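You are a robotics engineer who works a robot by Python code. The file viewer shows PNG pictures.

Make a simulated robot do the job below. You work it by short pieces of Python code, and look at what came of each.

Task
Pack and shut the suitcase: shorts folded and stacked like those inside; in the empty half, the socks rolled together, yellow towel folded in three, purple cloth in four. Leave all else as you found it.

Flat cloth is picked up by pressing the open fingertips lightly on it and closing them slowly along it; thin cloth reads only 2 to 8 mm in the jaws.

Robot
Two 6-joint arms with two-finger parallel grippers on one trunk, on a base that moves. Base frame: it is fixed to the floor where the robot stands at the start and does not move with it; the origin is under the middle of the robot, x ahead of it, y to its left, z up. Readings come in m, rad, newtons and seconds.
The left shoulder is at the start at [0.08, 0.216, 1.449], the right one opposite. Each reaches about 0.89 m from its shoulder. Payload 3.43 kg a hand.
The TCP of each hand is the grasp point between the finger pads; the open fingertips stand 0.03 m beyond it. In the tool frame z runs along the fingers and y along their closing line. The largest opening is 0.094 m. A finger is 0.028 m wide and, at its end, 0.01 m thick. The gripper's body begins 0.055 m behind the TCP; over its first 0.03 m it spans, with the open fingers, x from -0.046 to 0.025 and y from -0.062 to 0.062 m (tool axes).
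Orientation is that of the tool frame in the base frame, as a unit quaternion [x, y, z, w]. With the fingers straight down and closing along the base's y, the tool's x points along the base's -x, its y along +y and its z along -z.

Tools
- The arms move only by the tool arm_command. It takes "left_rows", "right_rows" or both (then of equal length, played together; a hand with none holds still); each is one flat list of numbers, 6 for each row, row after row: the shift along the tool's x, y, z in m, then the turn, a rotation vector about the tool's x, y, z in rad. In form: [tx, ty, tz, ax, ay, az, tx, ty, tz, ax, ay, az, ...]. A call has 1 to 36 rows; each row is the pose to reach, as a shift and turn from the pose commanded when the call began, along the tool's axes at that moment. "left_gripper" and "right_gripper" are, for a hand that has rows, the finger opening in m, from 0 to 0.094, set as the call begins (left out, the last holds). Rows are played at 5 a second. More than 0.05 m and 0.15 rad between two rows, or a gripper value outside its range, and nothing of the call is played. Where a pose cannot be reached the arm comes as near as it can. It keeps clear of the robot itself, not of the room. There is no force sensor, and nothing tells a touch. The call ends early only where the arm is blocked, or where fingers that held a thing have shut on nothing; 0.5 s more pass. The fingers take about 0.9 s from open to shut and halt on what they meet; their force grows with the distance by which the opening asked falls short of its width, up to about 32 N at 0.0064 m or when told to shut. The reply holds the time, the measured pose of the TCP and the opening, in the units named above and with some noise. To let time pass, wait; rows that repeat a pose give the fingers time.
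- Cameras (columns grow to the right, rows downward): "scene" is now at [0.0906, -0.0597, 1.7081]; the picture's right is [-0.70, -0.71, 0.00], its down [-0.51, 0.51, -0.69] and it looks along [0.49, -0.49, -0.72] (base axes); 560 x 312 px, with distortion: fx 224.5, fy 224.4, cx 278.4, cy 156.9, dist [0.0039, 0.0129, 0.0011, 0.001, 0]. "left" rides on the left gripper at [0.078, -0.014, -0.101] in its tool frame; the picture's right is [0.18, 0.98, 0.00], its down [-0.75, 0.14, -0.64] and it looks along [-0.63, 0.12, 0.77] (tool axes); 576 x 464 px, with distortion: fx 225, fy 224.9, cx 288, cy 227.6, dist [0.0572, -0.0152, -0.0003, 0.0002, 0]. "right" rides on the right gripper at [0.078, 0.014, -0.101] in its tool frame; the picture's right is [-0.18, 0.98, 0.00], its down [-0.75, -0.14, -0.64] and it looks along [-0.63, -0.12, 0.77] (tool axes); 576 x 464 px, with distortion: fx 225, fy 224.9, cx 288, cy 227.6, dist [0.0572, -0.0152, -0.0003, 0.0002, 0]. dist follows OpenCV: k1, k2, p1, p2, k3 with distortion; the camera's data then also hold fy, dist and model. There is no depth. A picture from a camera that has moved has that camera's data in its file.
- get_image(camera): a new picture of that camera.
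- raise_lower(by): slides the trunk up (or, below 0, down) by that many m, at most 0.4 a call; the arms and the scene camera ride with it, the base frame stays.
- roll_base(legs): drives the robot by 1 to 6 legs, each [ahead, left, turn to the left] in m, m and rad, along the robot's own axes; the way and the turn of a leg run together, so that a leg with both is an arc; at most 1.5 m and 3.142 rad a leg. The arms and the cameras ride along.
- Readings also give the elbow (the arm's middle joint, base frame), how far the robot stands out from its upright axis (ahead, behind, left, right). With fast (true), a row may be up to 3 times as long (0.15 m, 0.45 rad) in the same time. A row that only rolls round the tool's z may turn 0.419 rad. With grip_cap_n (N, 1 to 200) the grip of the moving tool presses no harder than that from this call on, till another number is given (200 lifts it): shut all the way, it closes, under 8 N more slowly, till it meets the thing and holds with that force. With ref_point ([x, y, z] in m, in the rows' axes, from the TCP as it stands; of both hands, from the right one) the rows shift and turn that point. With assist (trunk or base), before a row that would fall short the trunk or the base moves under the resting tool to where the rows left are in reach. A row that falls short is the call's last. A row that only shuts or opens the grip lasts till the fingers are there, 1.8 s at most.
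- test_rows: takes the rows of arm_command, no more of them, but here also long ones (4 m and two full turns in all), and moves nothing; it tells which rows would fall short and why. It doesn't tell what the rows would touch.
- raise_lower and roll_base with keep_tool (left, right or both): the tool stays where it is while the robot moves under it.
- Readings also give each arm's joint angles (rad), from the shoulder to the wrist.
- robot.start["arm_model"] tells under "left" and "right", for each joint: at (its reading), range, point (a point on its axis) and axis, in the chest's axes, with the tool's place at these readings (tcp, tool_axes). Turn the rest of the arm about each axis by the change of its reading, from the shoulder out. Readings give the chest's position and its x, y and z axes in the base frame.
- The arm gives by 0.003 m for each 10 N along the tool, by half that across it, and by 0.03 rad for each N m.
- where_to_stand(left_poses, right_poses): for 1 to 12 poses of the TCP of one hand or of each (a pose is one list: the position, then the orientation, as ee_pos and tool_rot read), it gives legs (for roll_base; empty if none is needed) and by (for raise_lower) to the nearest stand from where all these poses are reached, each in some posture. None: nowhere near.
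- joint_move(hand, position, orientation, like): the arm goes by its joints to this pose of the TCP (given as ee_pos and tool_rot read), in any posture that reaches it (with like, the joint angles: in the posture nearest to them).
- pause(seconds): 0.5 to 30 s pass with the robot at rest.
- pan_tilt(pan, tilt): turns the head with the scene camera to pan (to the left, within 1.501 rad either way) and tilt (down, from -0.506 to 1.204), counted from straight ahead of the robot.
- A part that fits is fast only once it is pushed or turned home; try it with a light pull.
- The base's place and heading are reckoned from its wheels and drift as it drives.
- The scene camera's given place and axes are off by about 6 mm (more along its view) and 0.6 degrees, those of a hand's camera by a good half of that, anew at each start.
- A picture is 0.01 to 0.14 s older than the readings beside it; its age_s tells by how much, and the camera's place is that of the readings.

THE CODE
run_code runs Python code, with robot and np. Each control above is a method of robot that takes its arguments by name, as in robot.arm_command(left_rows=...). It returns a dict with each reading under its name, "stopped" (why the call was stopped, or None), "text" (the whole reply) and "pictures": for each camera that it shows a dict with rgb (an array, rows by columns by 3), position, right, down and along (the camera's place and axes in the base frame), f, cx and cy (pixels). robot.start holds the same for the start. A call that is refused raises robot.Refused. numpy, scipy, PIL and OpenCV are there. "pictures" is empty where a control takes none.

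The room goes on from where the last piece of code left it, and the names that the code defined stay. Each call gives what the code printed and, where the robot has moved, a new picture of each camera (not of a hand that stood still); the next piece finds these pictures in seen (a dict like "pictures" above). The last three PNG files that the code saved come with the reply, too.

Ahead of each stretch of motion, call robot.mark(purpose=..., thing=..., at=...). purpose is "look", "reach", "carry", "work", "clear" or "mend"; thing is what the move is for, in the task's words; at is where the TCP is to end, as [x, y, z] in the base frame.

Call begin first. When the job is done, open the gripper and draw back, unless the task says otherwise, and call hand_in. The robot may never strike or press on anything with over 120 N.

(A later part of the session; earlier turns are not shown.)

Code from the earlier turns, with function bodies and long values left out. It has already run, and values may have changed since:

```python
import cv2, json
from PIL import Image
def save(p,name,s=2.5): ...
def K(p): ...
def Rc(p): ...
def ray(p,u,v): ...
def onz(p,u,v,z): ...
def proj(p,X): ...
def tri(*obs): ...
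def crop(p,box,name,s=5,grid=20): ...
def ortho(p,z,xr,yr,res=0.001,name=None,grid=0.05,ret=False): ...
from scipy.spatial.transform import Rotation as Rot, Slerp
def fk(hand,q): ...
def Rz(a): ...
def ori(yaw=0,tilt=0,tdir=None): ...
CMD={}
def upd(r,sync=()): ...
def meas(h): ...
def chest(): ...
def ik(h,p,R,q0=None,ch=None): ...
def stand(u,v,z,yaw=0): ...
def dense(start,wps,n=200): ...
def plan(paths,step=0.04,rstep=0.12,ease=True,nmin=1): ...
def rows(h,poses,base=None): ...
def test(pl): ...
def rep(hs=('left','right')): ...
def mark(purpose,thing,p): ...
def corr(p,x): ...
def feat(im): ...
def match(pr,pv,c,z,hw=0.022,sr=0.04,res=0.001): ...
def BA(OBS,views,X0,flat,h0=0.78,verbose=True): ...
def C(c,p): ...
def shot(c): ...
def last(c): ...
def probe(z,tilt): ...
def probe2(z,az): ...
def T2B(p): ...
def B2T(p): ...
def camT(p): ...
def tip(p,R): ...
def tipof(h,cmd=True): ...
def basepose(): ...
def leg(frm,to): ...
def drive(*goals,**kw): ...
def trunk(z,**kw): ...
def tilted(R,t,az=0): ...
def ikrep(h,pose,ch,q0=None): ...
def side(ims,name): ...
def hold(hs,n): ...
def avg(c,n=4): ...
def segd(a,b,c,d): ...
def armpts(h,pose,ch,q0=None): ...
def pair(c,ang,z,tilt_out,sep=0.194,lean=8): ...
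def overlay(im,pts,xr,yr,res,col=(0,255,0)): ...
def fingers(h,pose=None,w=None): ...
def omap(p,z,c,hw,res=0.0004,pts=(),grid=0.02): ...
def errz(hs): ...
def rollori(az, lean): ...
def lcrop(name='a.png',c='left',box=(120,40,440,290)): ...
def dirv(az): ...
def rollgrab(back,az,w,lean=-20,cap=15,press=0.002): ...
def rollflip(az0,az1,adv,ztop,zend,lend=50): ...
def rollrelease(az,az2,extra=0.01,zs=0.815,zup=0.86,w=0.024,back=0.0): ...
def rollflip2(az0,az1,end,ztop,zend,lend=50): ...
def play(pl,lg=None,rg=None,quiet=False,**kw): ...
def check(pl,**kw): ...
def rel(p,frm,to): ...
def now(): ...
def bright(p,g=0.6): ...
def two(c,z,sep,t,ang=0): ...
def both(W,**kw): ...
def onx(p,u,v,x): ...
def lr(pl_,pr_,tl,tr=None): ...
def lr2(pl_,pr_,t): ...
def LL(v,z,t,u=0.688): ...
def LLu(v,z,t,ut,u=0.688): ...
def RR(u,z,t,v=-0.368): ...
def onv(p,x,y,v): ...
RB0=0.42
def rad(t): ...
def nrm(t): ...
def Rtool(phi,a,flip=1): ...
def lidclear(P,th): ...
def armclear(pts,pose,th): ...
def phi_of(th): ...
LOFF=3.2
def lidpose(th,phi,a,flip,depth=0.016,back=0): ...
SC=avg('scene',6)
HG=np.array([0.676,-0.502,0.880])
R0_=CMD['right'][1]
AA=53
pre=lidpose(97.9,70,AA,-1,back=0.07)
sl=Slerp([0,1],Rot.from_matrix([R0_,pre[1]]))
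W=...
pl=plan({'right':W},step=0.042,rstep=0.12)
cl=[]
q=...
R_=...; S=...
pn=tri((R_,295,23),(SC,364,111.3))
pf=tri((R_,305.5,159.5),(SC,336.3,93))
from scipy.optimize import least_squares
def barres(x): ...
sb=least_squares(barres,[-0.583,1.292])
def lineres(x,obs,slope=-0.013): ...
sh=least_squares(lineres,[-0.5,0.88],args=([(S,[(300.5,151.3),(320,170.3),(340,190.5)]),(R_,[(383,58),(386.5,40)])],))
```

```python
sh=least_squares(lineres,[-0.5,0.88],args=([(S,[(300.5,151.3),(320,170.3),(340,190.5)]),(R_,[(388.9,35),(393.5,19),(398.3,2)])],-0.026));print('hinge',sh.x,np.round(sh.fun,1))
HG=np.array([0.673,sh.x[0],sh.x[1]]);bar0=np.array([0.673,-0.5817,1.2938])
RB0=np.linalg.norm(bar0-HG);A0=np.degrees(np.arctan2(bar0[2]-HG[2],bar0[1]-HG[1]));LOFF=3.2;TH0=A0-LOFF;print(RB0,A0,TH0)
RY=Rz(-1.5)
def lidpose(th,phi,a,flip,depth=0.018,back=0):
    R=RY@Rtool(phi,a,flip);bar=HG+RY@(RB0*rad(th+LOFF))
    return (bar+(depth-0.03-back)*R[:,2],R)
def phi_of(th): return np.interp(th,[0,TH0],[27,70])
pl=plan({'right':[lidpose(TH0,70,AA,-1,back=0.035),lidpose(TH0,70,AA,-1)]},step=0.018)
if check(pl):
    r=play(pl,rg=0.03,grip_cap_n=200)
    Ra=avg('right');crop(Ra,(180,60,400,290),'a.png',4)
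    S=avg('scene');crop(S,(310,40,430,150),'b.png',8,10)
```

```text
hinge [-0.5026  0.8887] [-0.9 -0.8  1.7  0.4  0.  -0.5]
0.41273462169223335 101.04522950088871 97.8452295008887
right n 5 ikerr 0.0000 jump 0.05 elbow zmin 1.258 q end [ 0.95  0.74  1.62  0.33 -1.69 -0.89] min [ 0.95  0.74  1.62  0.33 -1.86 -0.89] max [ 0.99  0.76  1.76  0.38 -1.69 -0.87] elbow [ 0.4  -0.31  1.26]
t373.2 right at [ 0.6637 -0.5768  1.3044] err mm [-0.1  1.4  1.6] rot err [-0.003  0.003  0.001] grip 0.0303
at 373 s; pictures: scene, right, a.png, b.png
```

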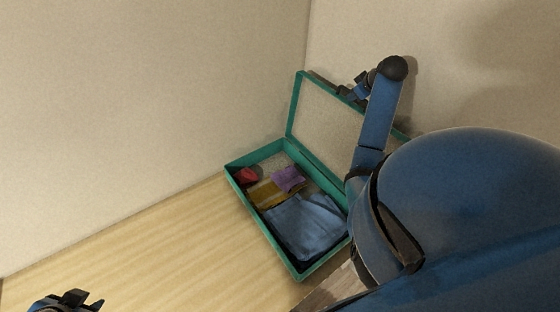

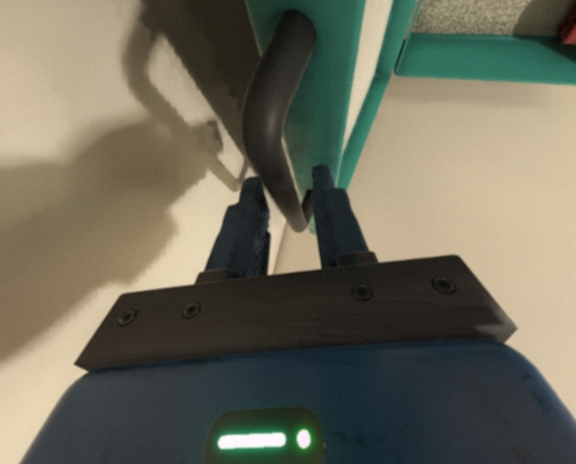

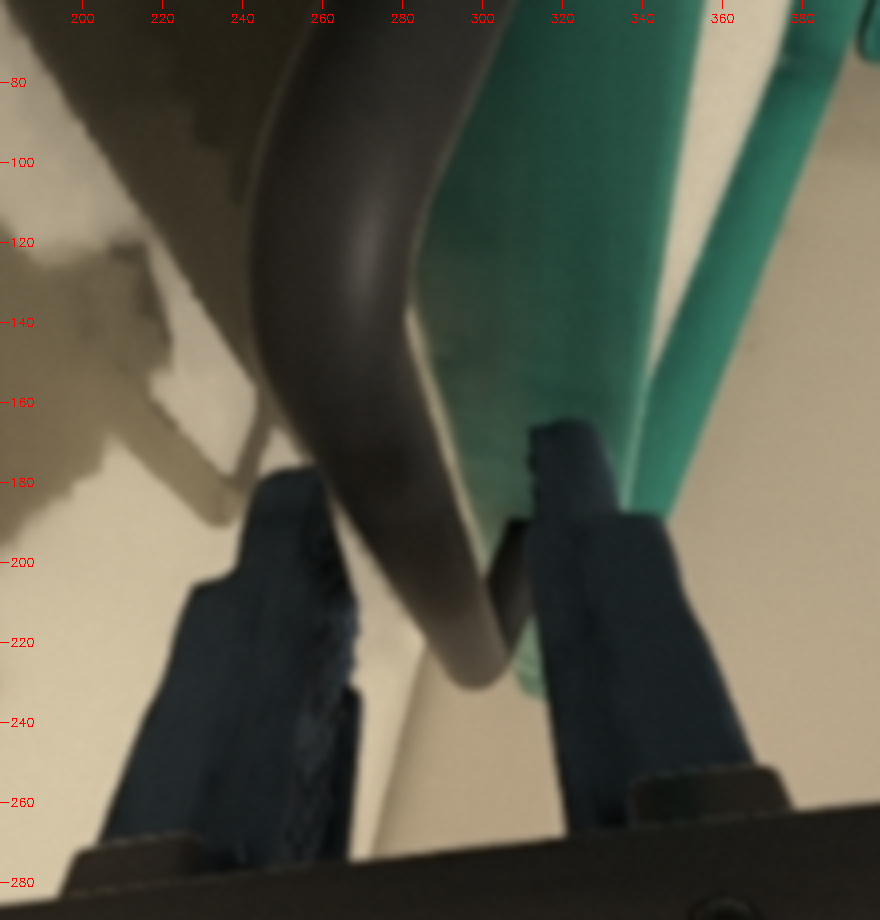

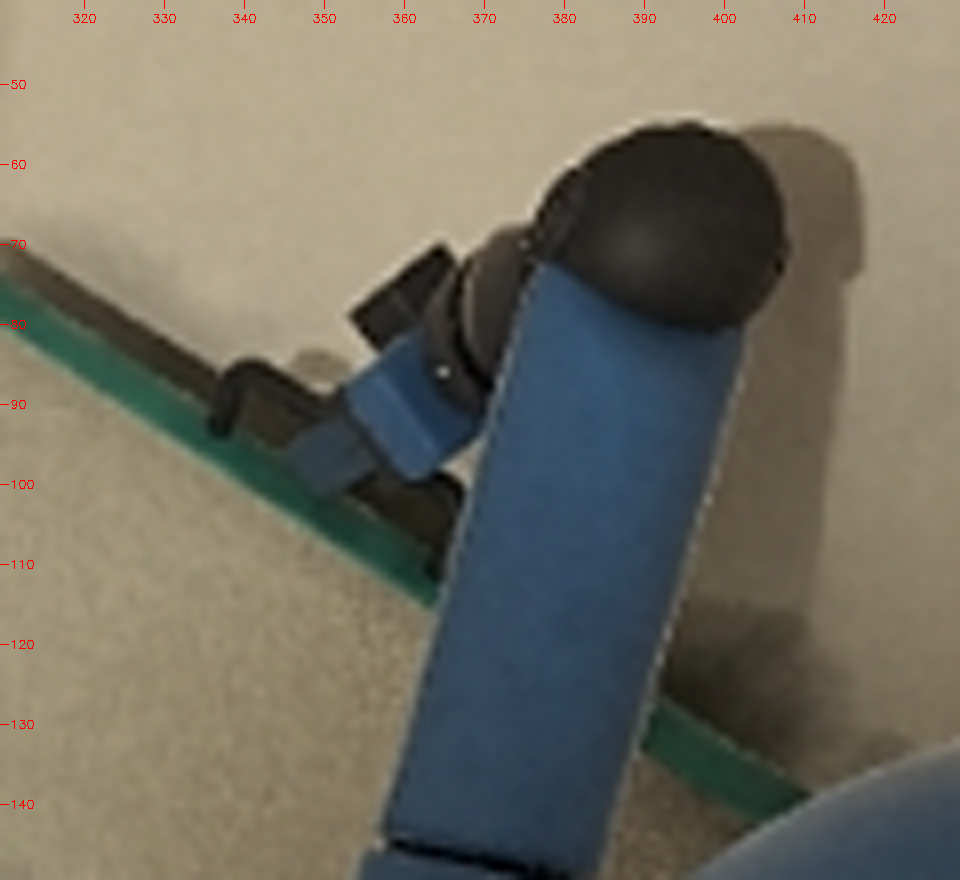

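```python
r=play(hold(['right'],3),rg=0.0125)
W=[lidpose(t,phi_of(t),AA,-1) for t in np.linspace(TH0,62,7)[1:]]
pl=plan({'right':W},step=0.022)
if check(pl):
    mark('work','suitcase lid',lidpose(0,27,AA,-1)[0])
    r=play(pl)
    Rb=avg('right');S=avg('scene')
    crop(Rb,(160,20,420,290),'a.png',3.0.__int__())
    crop(S,(200,50,400,300),'b.png',4,10)
```

```text
t374.4 right at [ 0.6637 -0.5772  1.3044] err mm [-0.1  1.   1.6] rot err [-0.006  0.005  0.006] grip 0.0139
right n 14 ikerr 0.0000 jump 0.08 elbow zmin 1.160 q end [ 0.4   0.26  2.29 -0.22 -1.71 -0.72] min [ 0.4   0.26  1.66 -0.22 -1.8  -0.88] max [ 0.93  0.72  2.29  0.31 -1.71 -0.72] elbow [ 0.36 -0.14  1.16]
t377.6 right at [ 0.6685 -0.3209  1.2725] err mm [-2.   2.9  1.3] rot err [ 0.001  0.009 -0.001] grip 0.0139
at 378 s; pictures: scene, right, a.png, b.png
```

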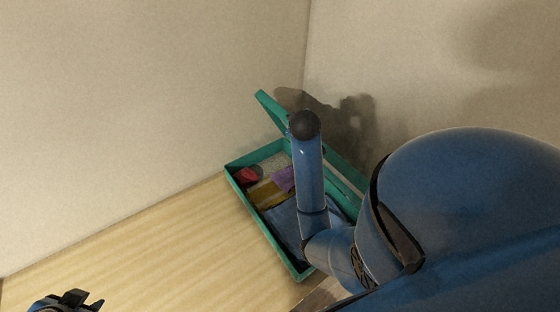

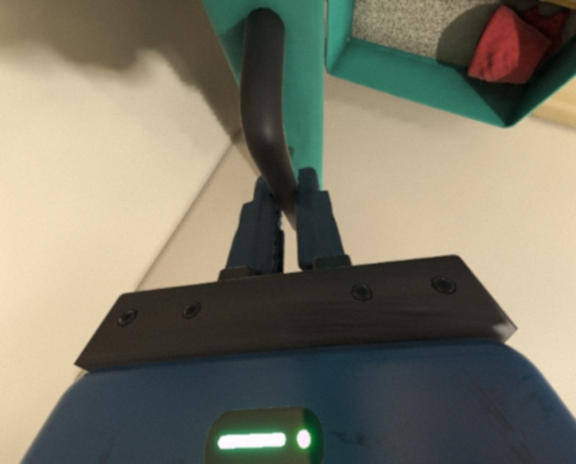

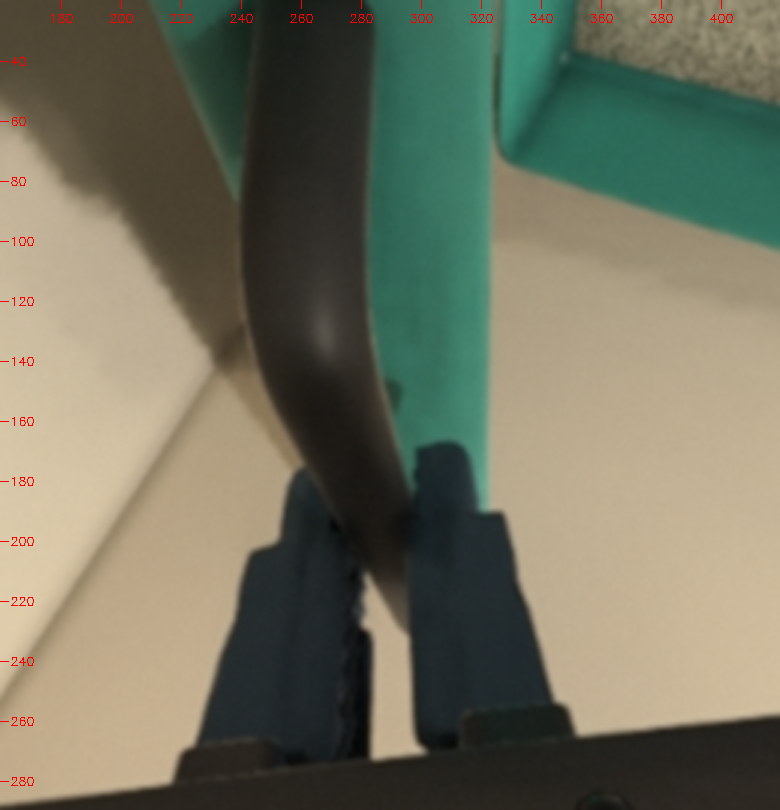

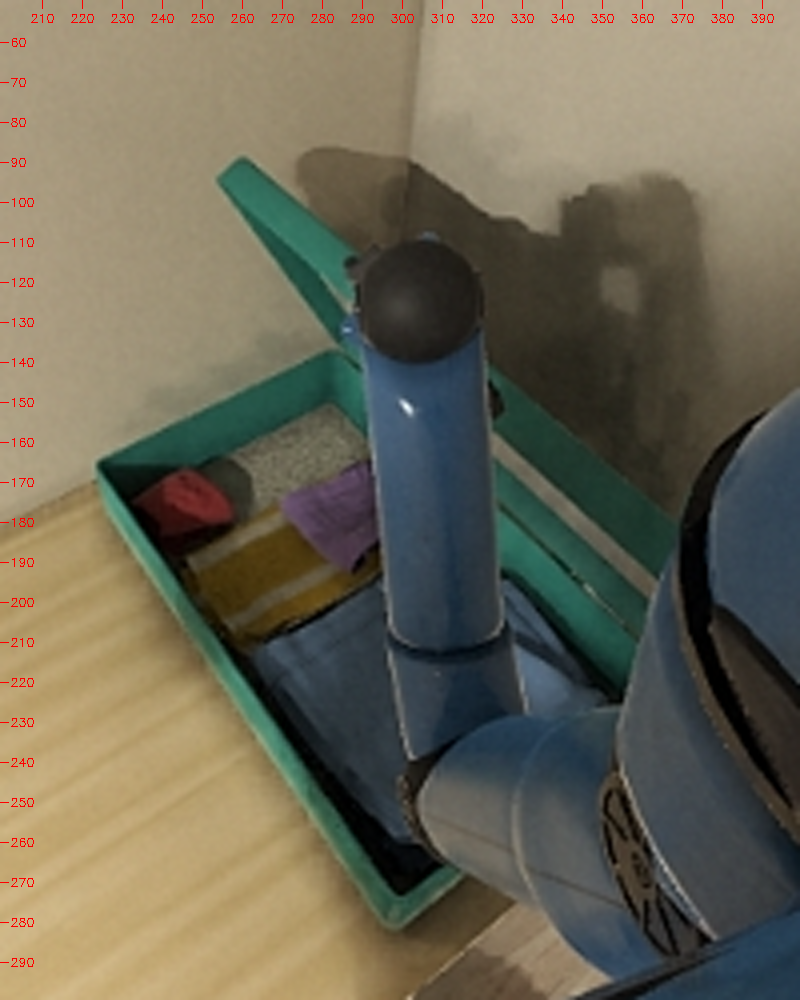

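```python
W=[lidpose(t,phi_of(t),AA,-1) for t in np.linspace(62,3.5,11)[1:]]
pl=plan({'right':W},step=0.024)
if check(pl):
    r=play(pl)
    Rb=avg('right');S=avg('scene')
    Image.fromarray(cv2.resize(Rb['rgb'][0:300,60:576],None,fx=2.2,fy=2.2,interpolation=cv2.INTER_CUBIC)).save('a.png')
    crop(S,(200,110,400,310),'b.png',5,10)
```

```text
right n 19 ikerr 0.0000 jump 0.12 elbow zmin 1.136 q end [-0.46  0.06  1.24 -1.24 -1.26  0.49] min [-0.46 -0.06  1.24 -1.24 -1.69 -0.7 ] max [ 0.36  0.24  2.3  -0.25 -1.26  0.49] elbow [ 0.29 -0.07  1.14]
t381.9 right at [ 0.6758 -0.0797  0.9425] err mm [-0.9  4.6  1.1] rot err [ 0.003 -0.003  0.005] grip 0.0141
at 382 s; pictures: scene, right, a.png, b.png
```

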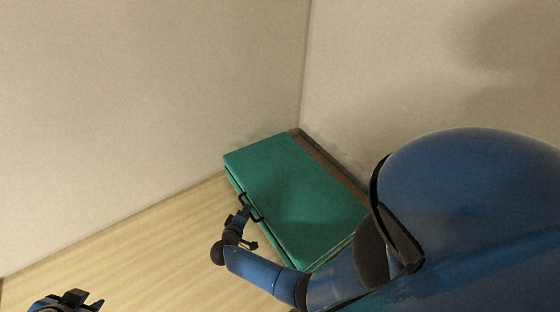

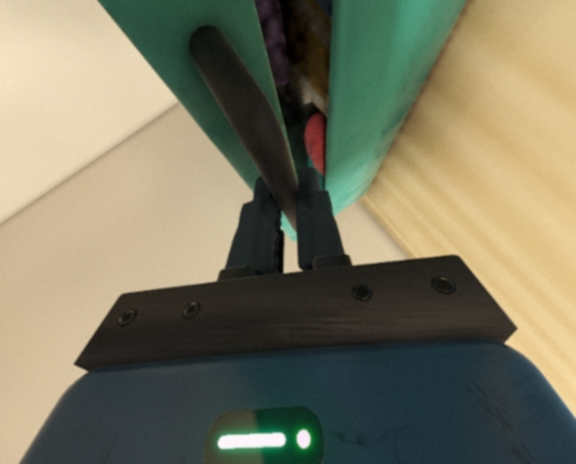

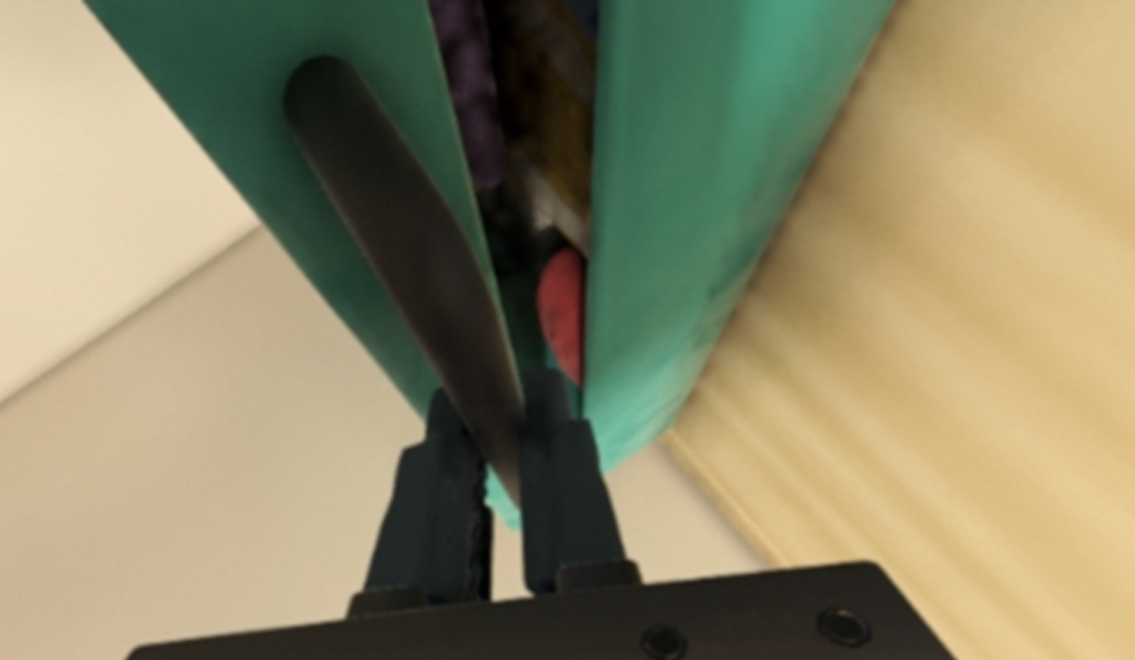

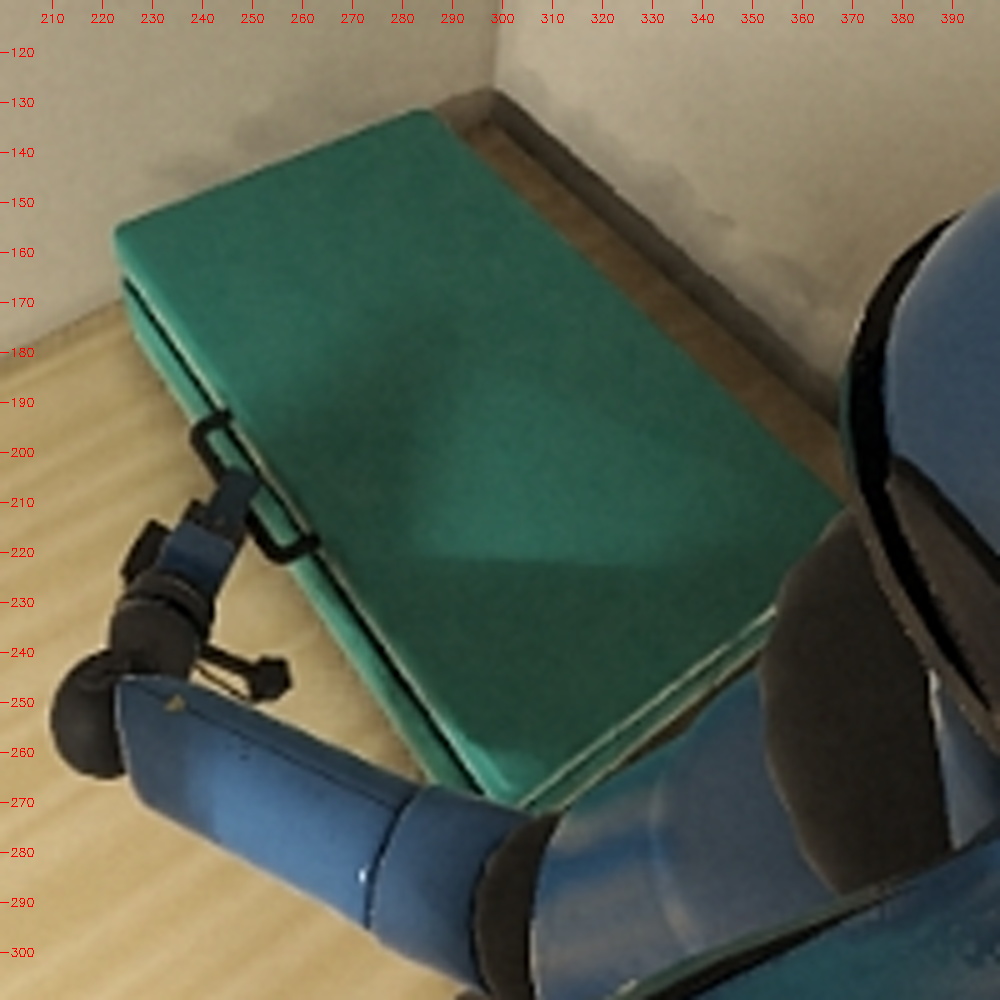

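```python
def px(x,y): return 60+x/2.2-0.5+0.5/2.2,y/2.2-0.5+0.5/2.2
for nm,pt in [('lid lower',(435,30)),('lid lower',(490,260)),('rim',(599,30)),('rim',(588,260)),('lid top',(110,30)),('post',(318,85))]:
    print(nm,onv(Rb,*px(*pt),-0.127).round(4))
gap=onv(Rb,*px(435,30),-0.127)[2]-onv(Rb,*px(599,30),-0.127)[2];print('gap',gap,'deg',np.degrees(gap/0.376))
```

```text
lid lower [ 0.6128 -0.127   0.9121]
lid lower [ 0.6627 -0.127   0.9129]
rim [ 0.6298 -0.127   0.8799]
rim [ 0.6892 -0.127   0.8817]
lid top [ 0.5925 -0.127   0.9517]
post [ 0.6093 -0.127   0.9326]
gap 0.03220790042290256 deg 4.907916918111532
at 382 s; pictures: none, as the robot has not moved
```

```python
def lidp(t,dv=0.004,back=0):
    p,R=lidpose(t,27,AA,-1,back=back);return (p+[0,dv,0],R)
pl=plan({'right':[lidp(1.2,0.003),lidp(-1.35)]},step=0.009)
if check(pl):
    r=play(pl)
    Rb=avg('right');S=avg('scene')
    Image.fromarray(cv2.resize(Rb['rgb'][0:300,60:576],None,fx=2.2,fy=2.2,interpolation=cv2.INTER_CUBIC)).save('a.png')
    crop(S,(200,110,400,310),'b.png',5,10)
```

```text
right n 6 ikerr 0.0000 jump 0.05 elbow zmin 1.141 q end [-0.48  0.13  1.02 -1.3  -1.25  0.64] min [-0.48  0.06  1.02 -1.3  -1.26  0.51] max [-0.46  0.13  1.22 -1.25 -1.25  0.64] elbow [ 0.31 -0.05  1.15]
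t383.4 right at [ 0.6759 -0.0762  0.9076] err mm [-0.9  1.4  1.2] rot err [-0.003 -0.005  0.004] grip 0.0139
at 383 s; pictures: scene, right, a.png, b.png
```

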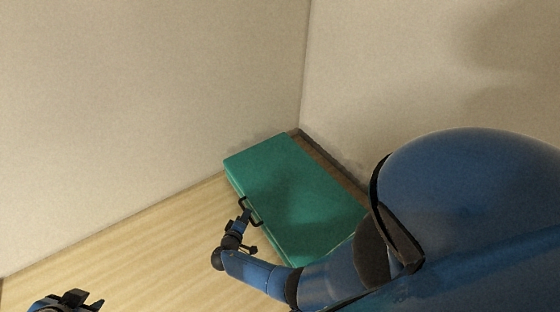

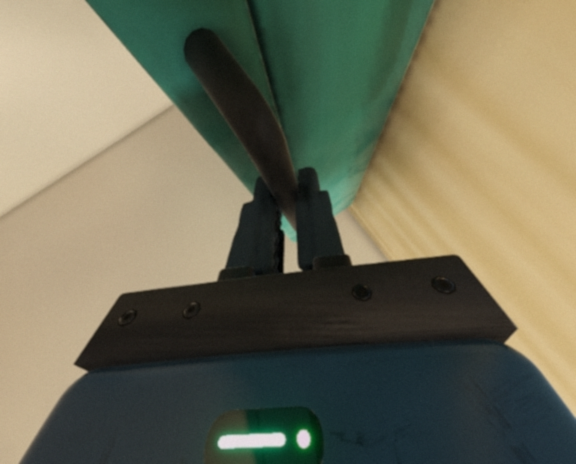

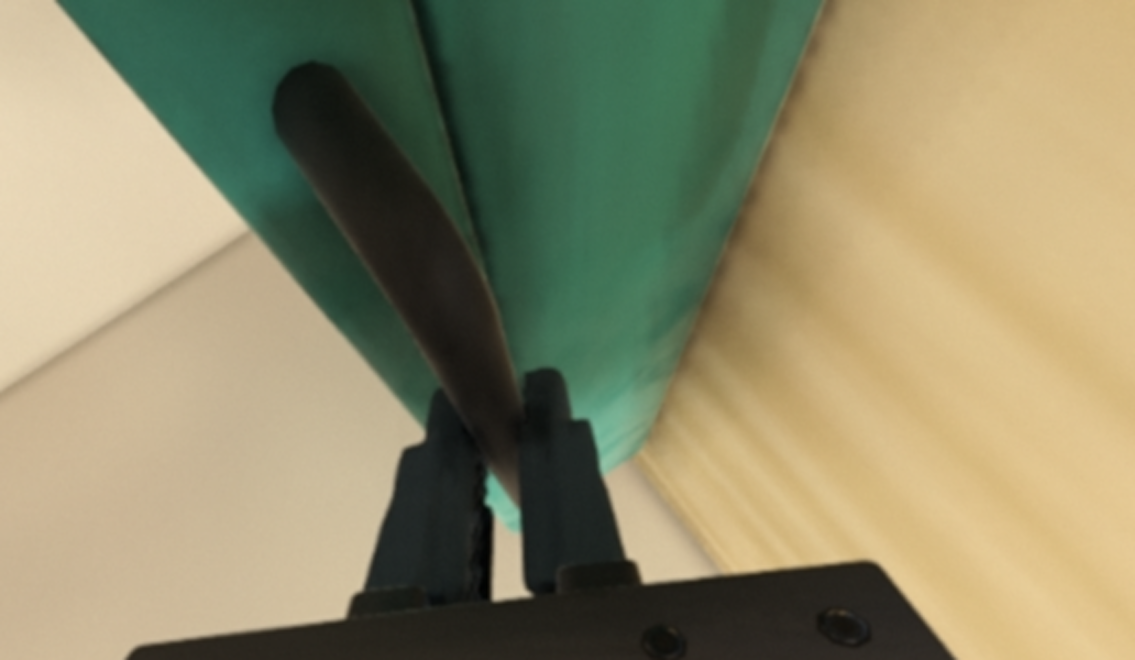

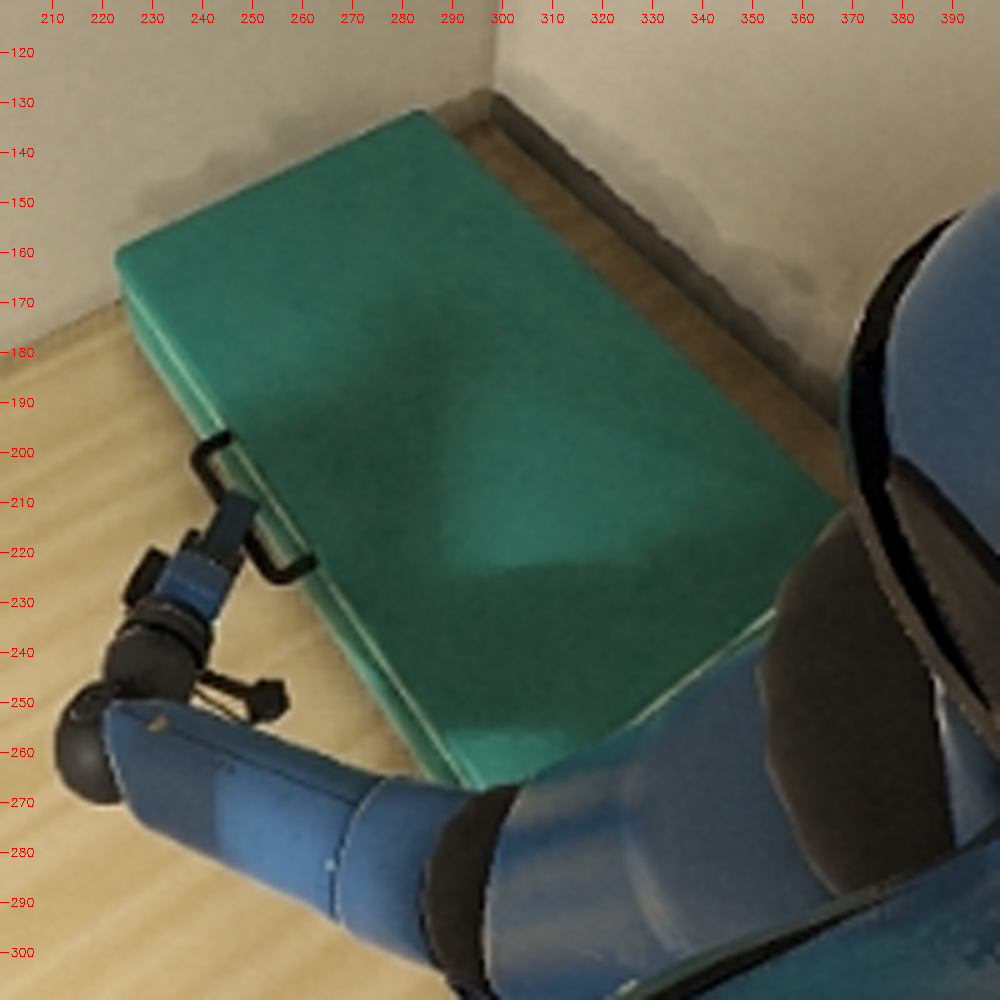

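```python
def seam(p): return [onv(p,*px(*pt),-0.127).round(4) for pt in [(418,30),(428,30)]]
print(seam(Rb))
pl=plan({'right':[lidp(-1.95)]},step=0.004)
if check(pl):
    r=play(pl)
    Rc_=avg('right')
    ims=[cv2.resize(np.ascontiguousarray(p['rgb'][0:130,170:320]),None,fx=4,fy=4,interpolation=cv2.INTER_CUBIC) for p in (Rb,Rc_)]
    side([bright(i) if False else np.clip(i*1.8,0,255).astype(np.uint8) for i in ims],'a.png')
```

```text
[array([ 0.6134, -0.127 ,  0.8802]), array([ 0.6142, -0.127 ,  0.8786])]
right n 3 ikerr 0.0000 jump 0.02 elbow zmin 1.146 q end [-0.48  0.14  0.98 -1.31 -1.24  0.66] min [-0.48  0.13  0.98 -1.31 -1.24  0.65] max [-0.48  0.14  1.   -1.3  -1.24  0.66] elbow [ 0.32 -0.05  1.15]
t384.1 right at [ 0.676  -0.0761  0.9074] err mm [-0.8  1.3  5.3] rot err [-0.01  -0.007  0.003] grip 0.0143
at 384 s; pictures: scene, a.png
```

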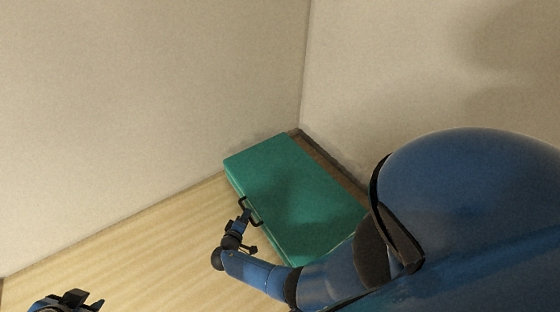

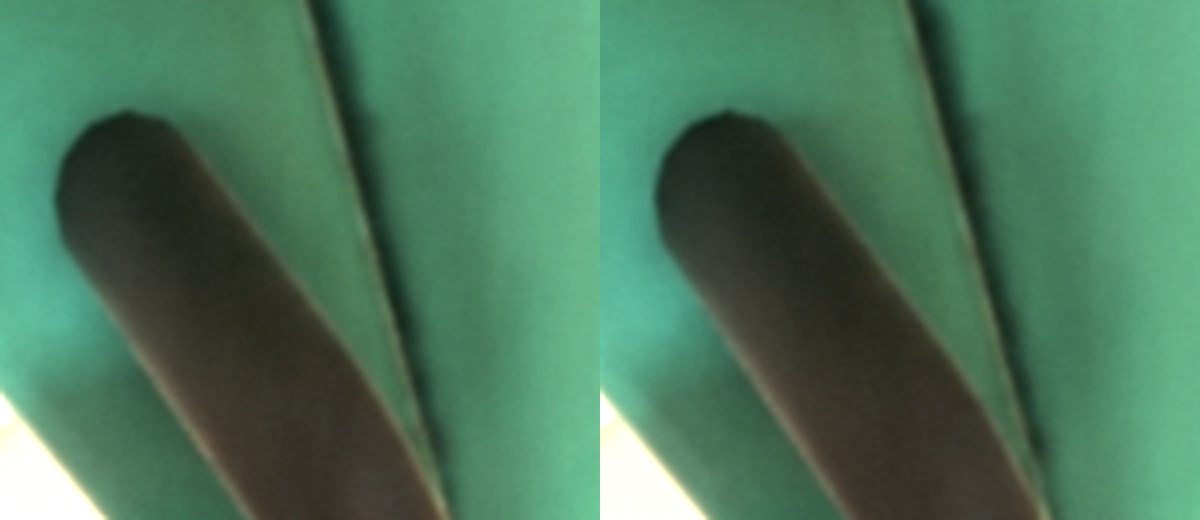

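```python
p0=lidp(-1.25)
pl1={'right':[p0,p0,p0]}
pe=lidp(-1.25,back=0.16);pe=(pe[0]+[0,0.02,0.05],pe[1])
W=[lidp(-1.25,back=0.05),pe]
CM=CMD['right'];CMD['right']=p0;pl=plan({'right':W},step=0.03);CMD['right']=CM
pl={'right':pl1['right']+pl['right']}
if check(pl):
    mark('clear','suitcase lid',pe[0])
    r=play(pl,rg=0.036)
    Rb=avg('right');S=avg('scene');L=avg('left')
    Image.fromarray(cv2.resize(Rb['rgb'],None,fx=2,fy=2,interpolation=cv2.INTER_CUBIC)).save('a.png')
    crop(S,(160,110,400,310),'b.png',5,10)
    Image.fromarray(cv2.resize(L['rgb'],None,fx=2,fy=2,interpolation=cv2.INTER_CUBIC)).save('c.png')
```

```text
right n 11 ikerr 0.0000 jump 0.08 elbow zmin 1.140 q end [-0.93  0.06  1.46 -1.18 -1.78  0.43] min [-0.93  0.05  1.01 -1.3  -1.78  0.43] max [-0.48  0.13  1.46 -1.17 -1.24  0.64] elbow [ 0.27 -0.04  1.14]
t386.8 right at [0.5827 0.0594 1.0148] err mm [-0.8  0.6 -0.3] rot err [-0.005  0.001  0.002] grip 0.0362
at 387 s; pictures: scene, right, a.png, b.png, c.png
```

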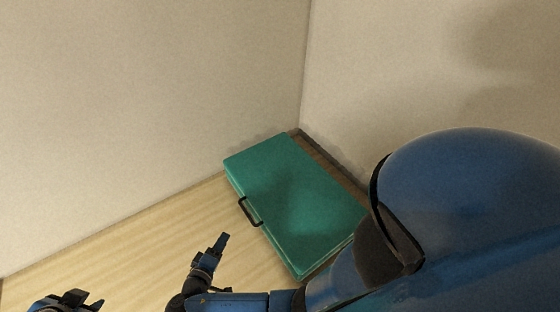

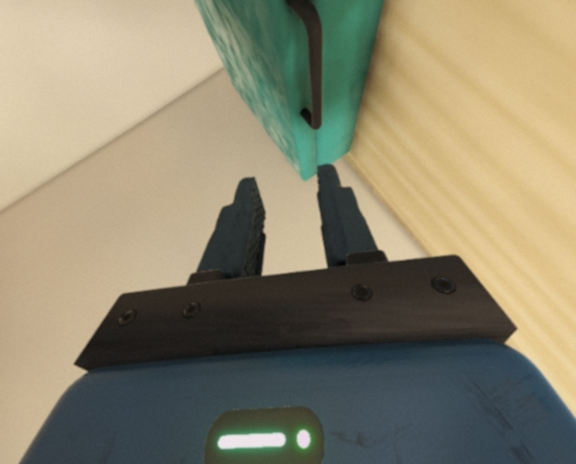

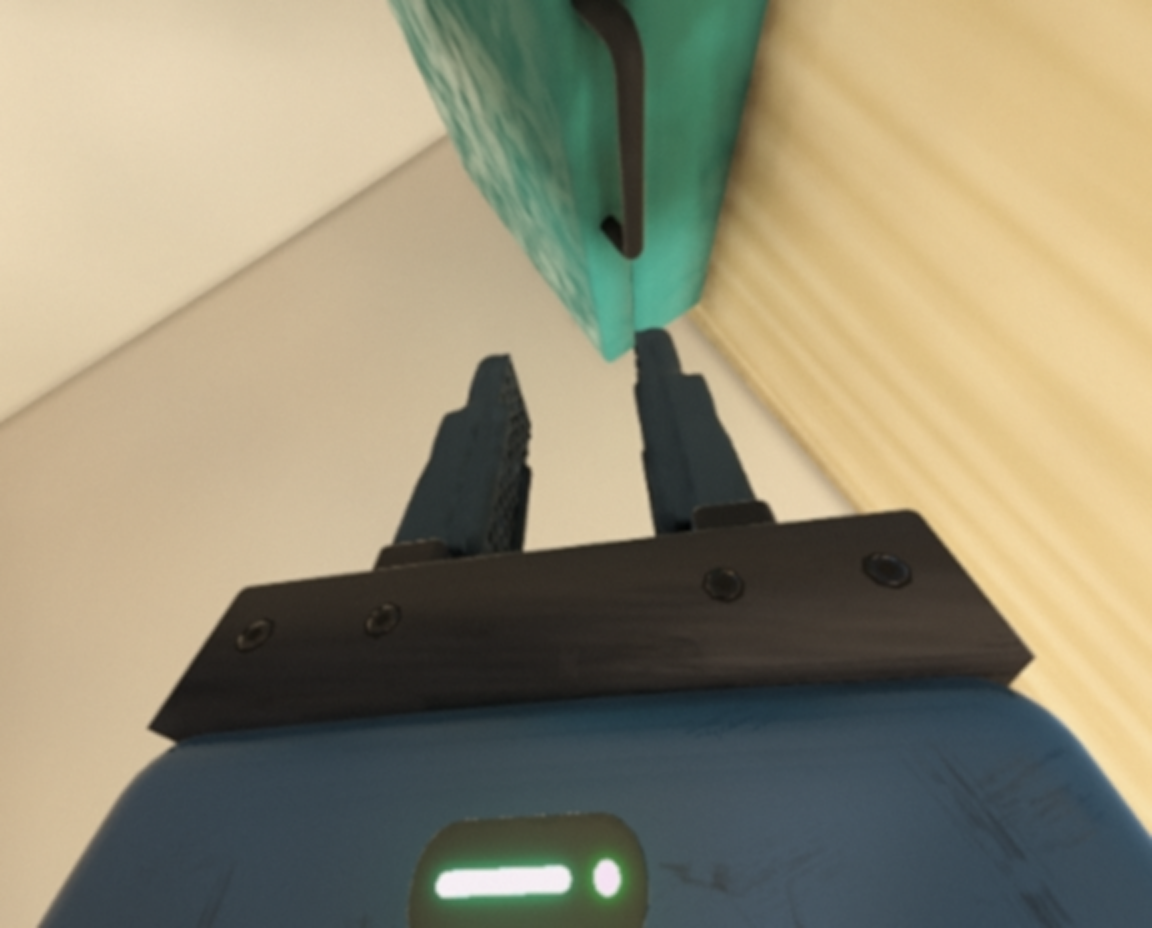

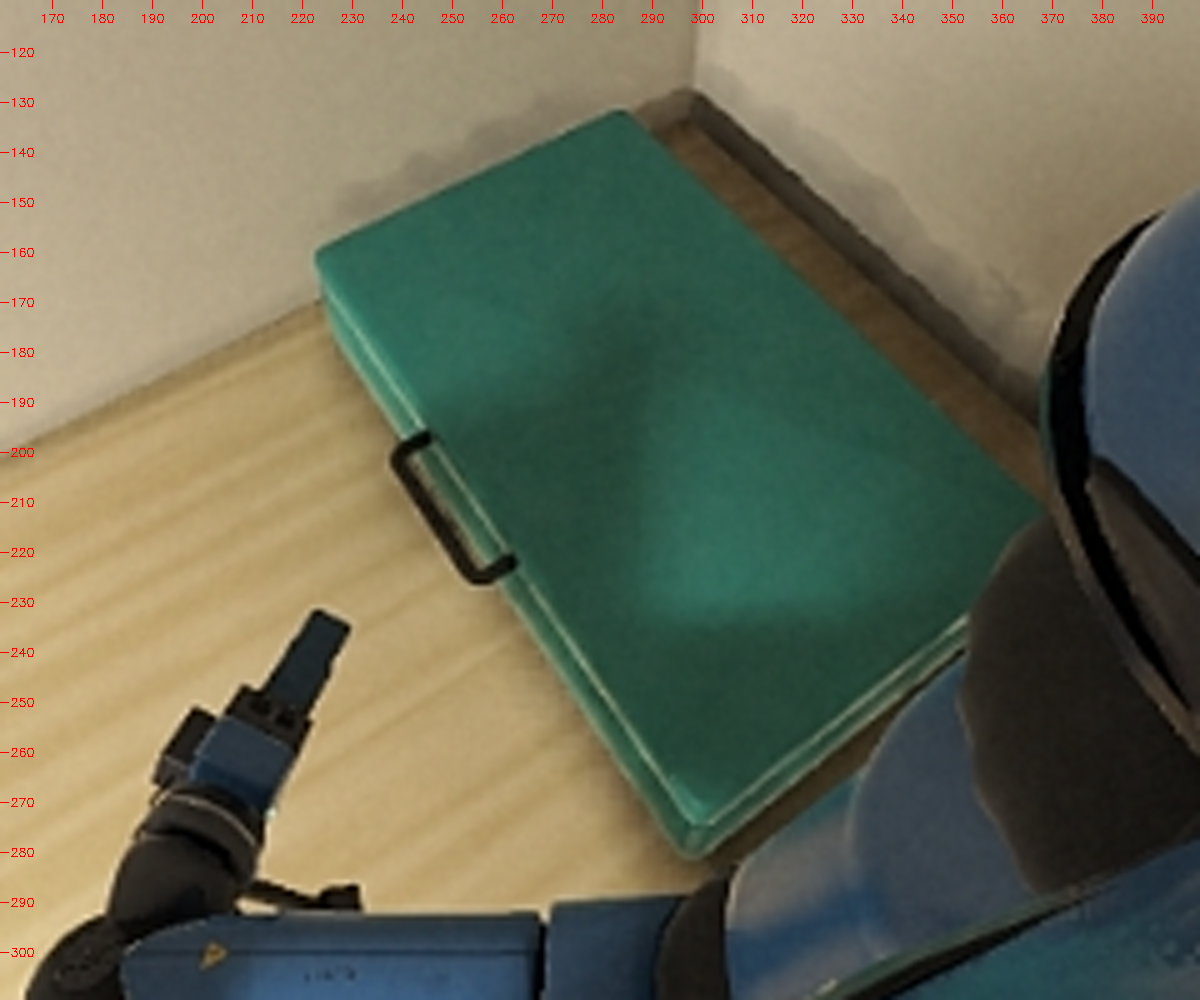

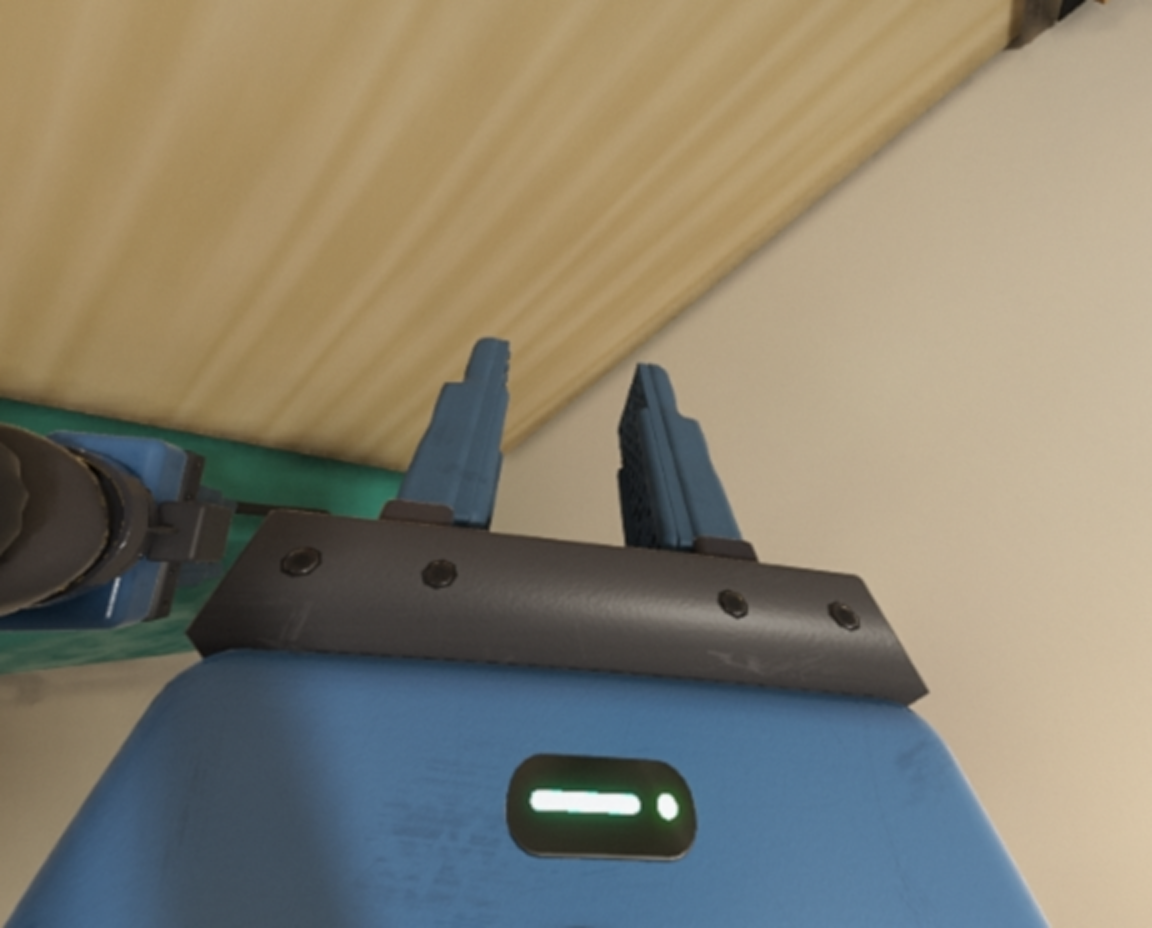

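Request:
hand_in()

```text
Handed in.
```

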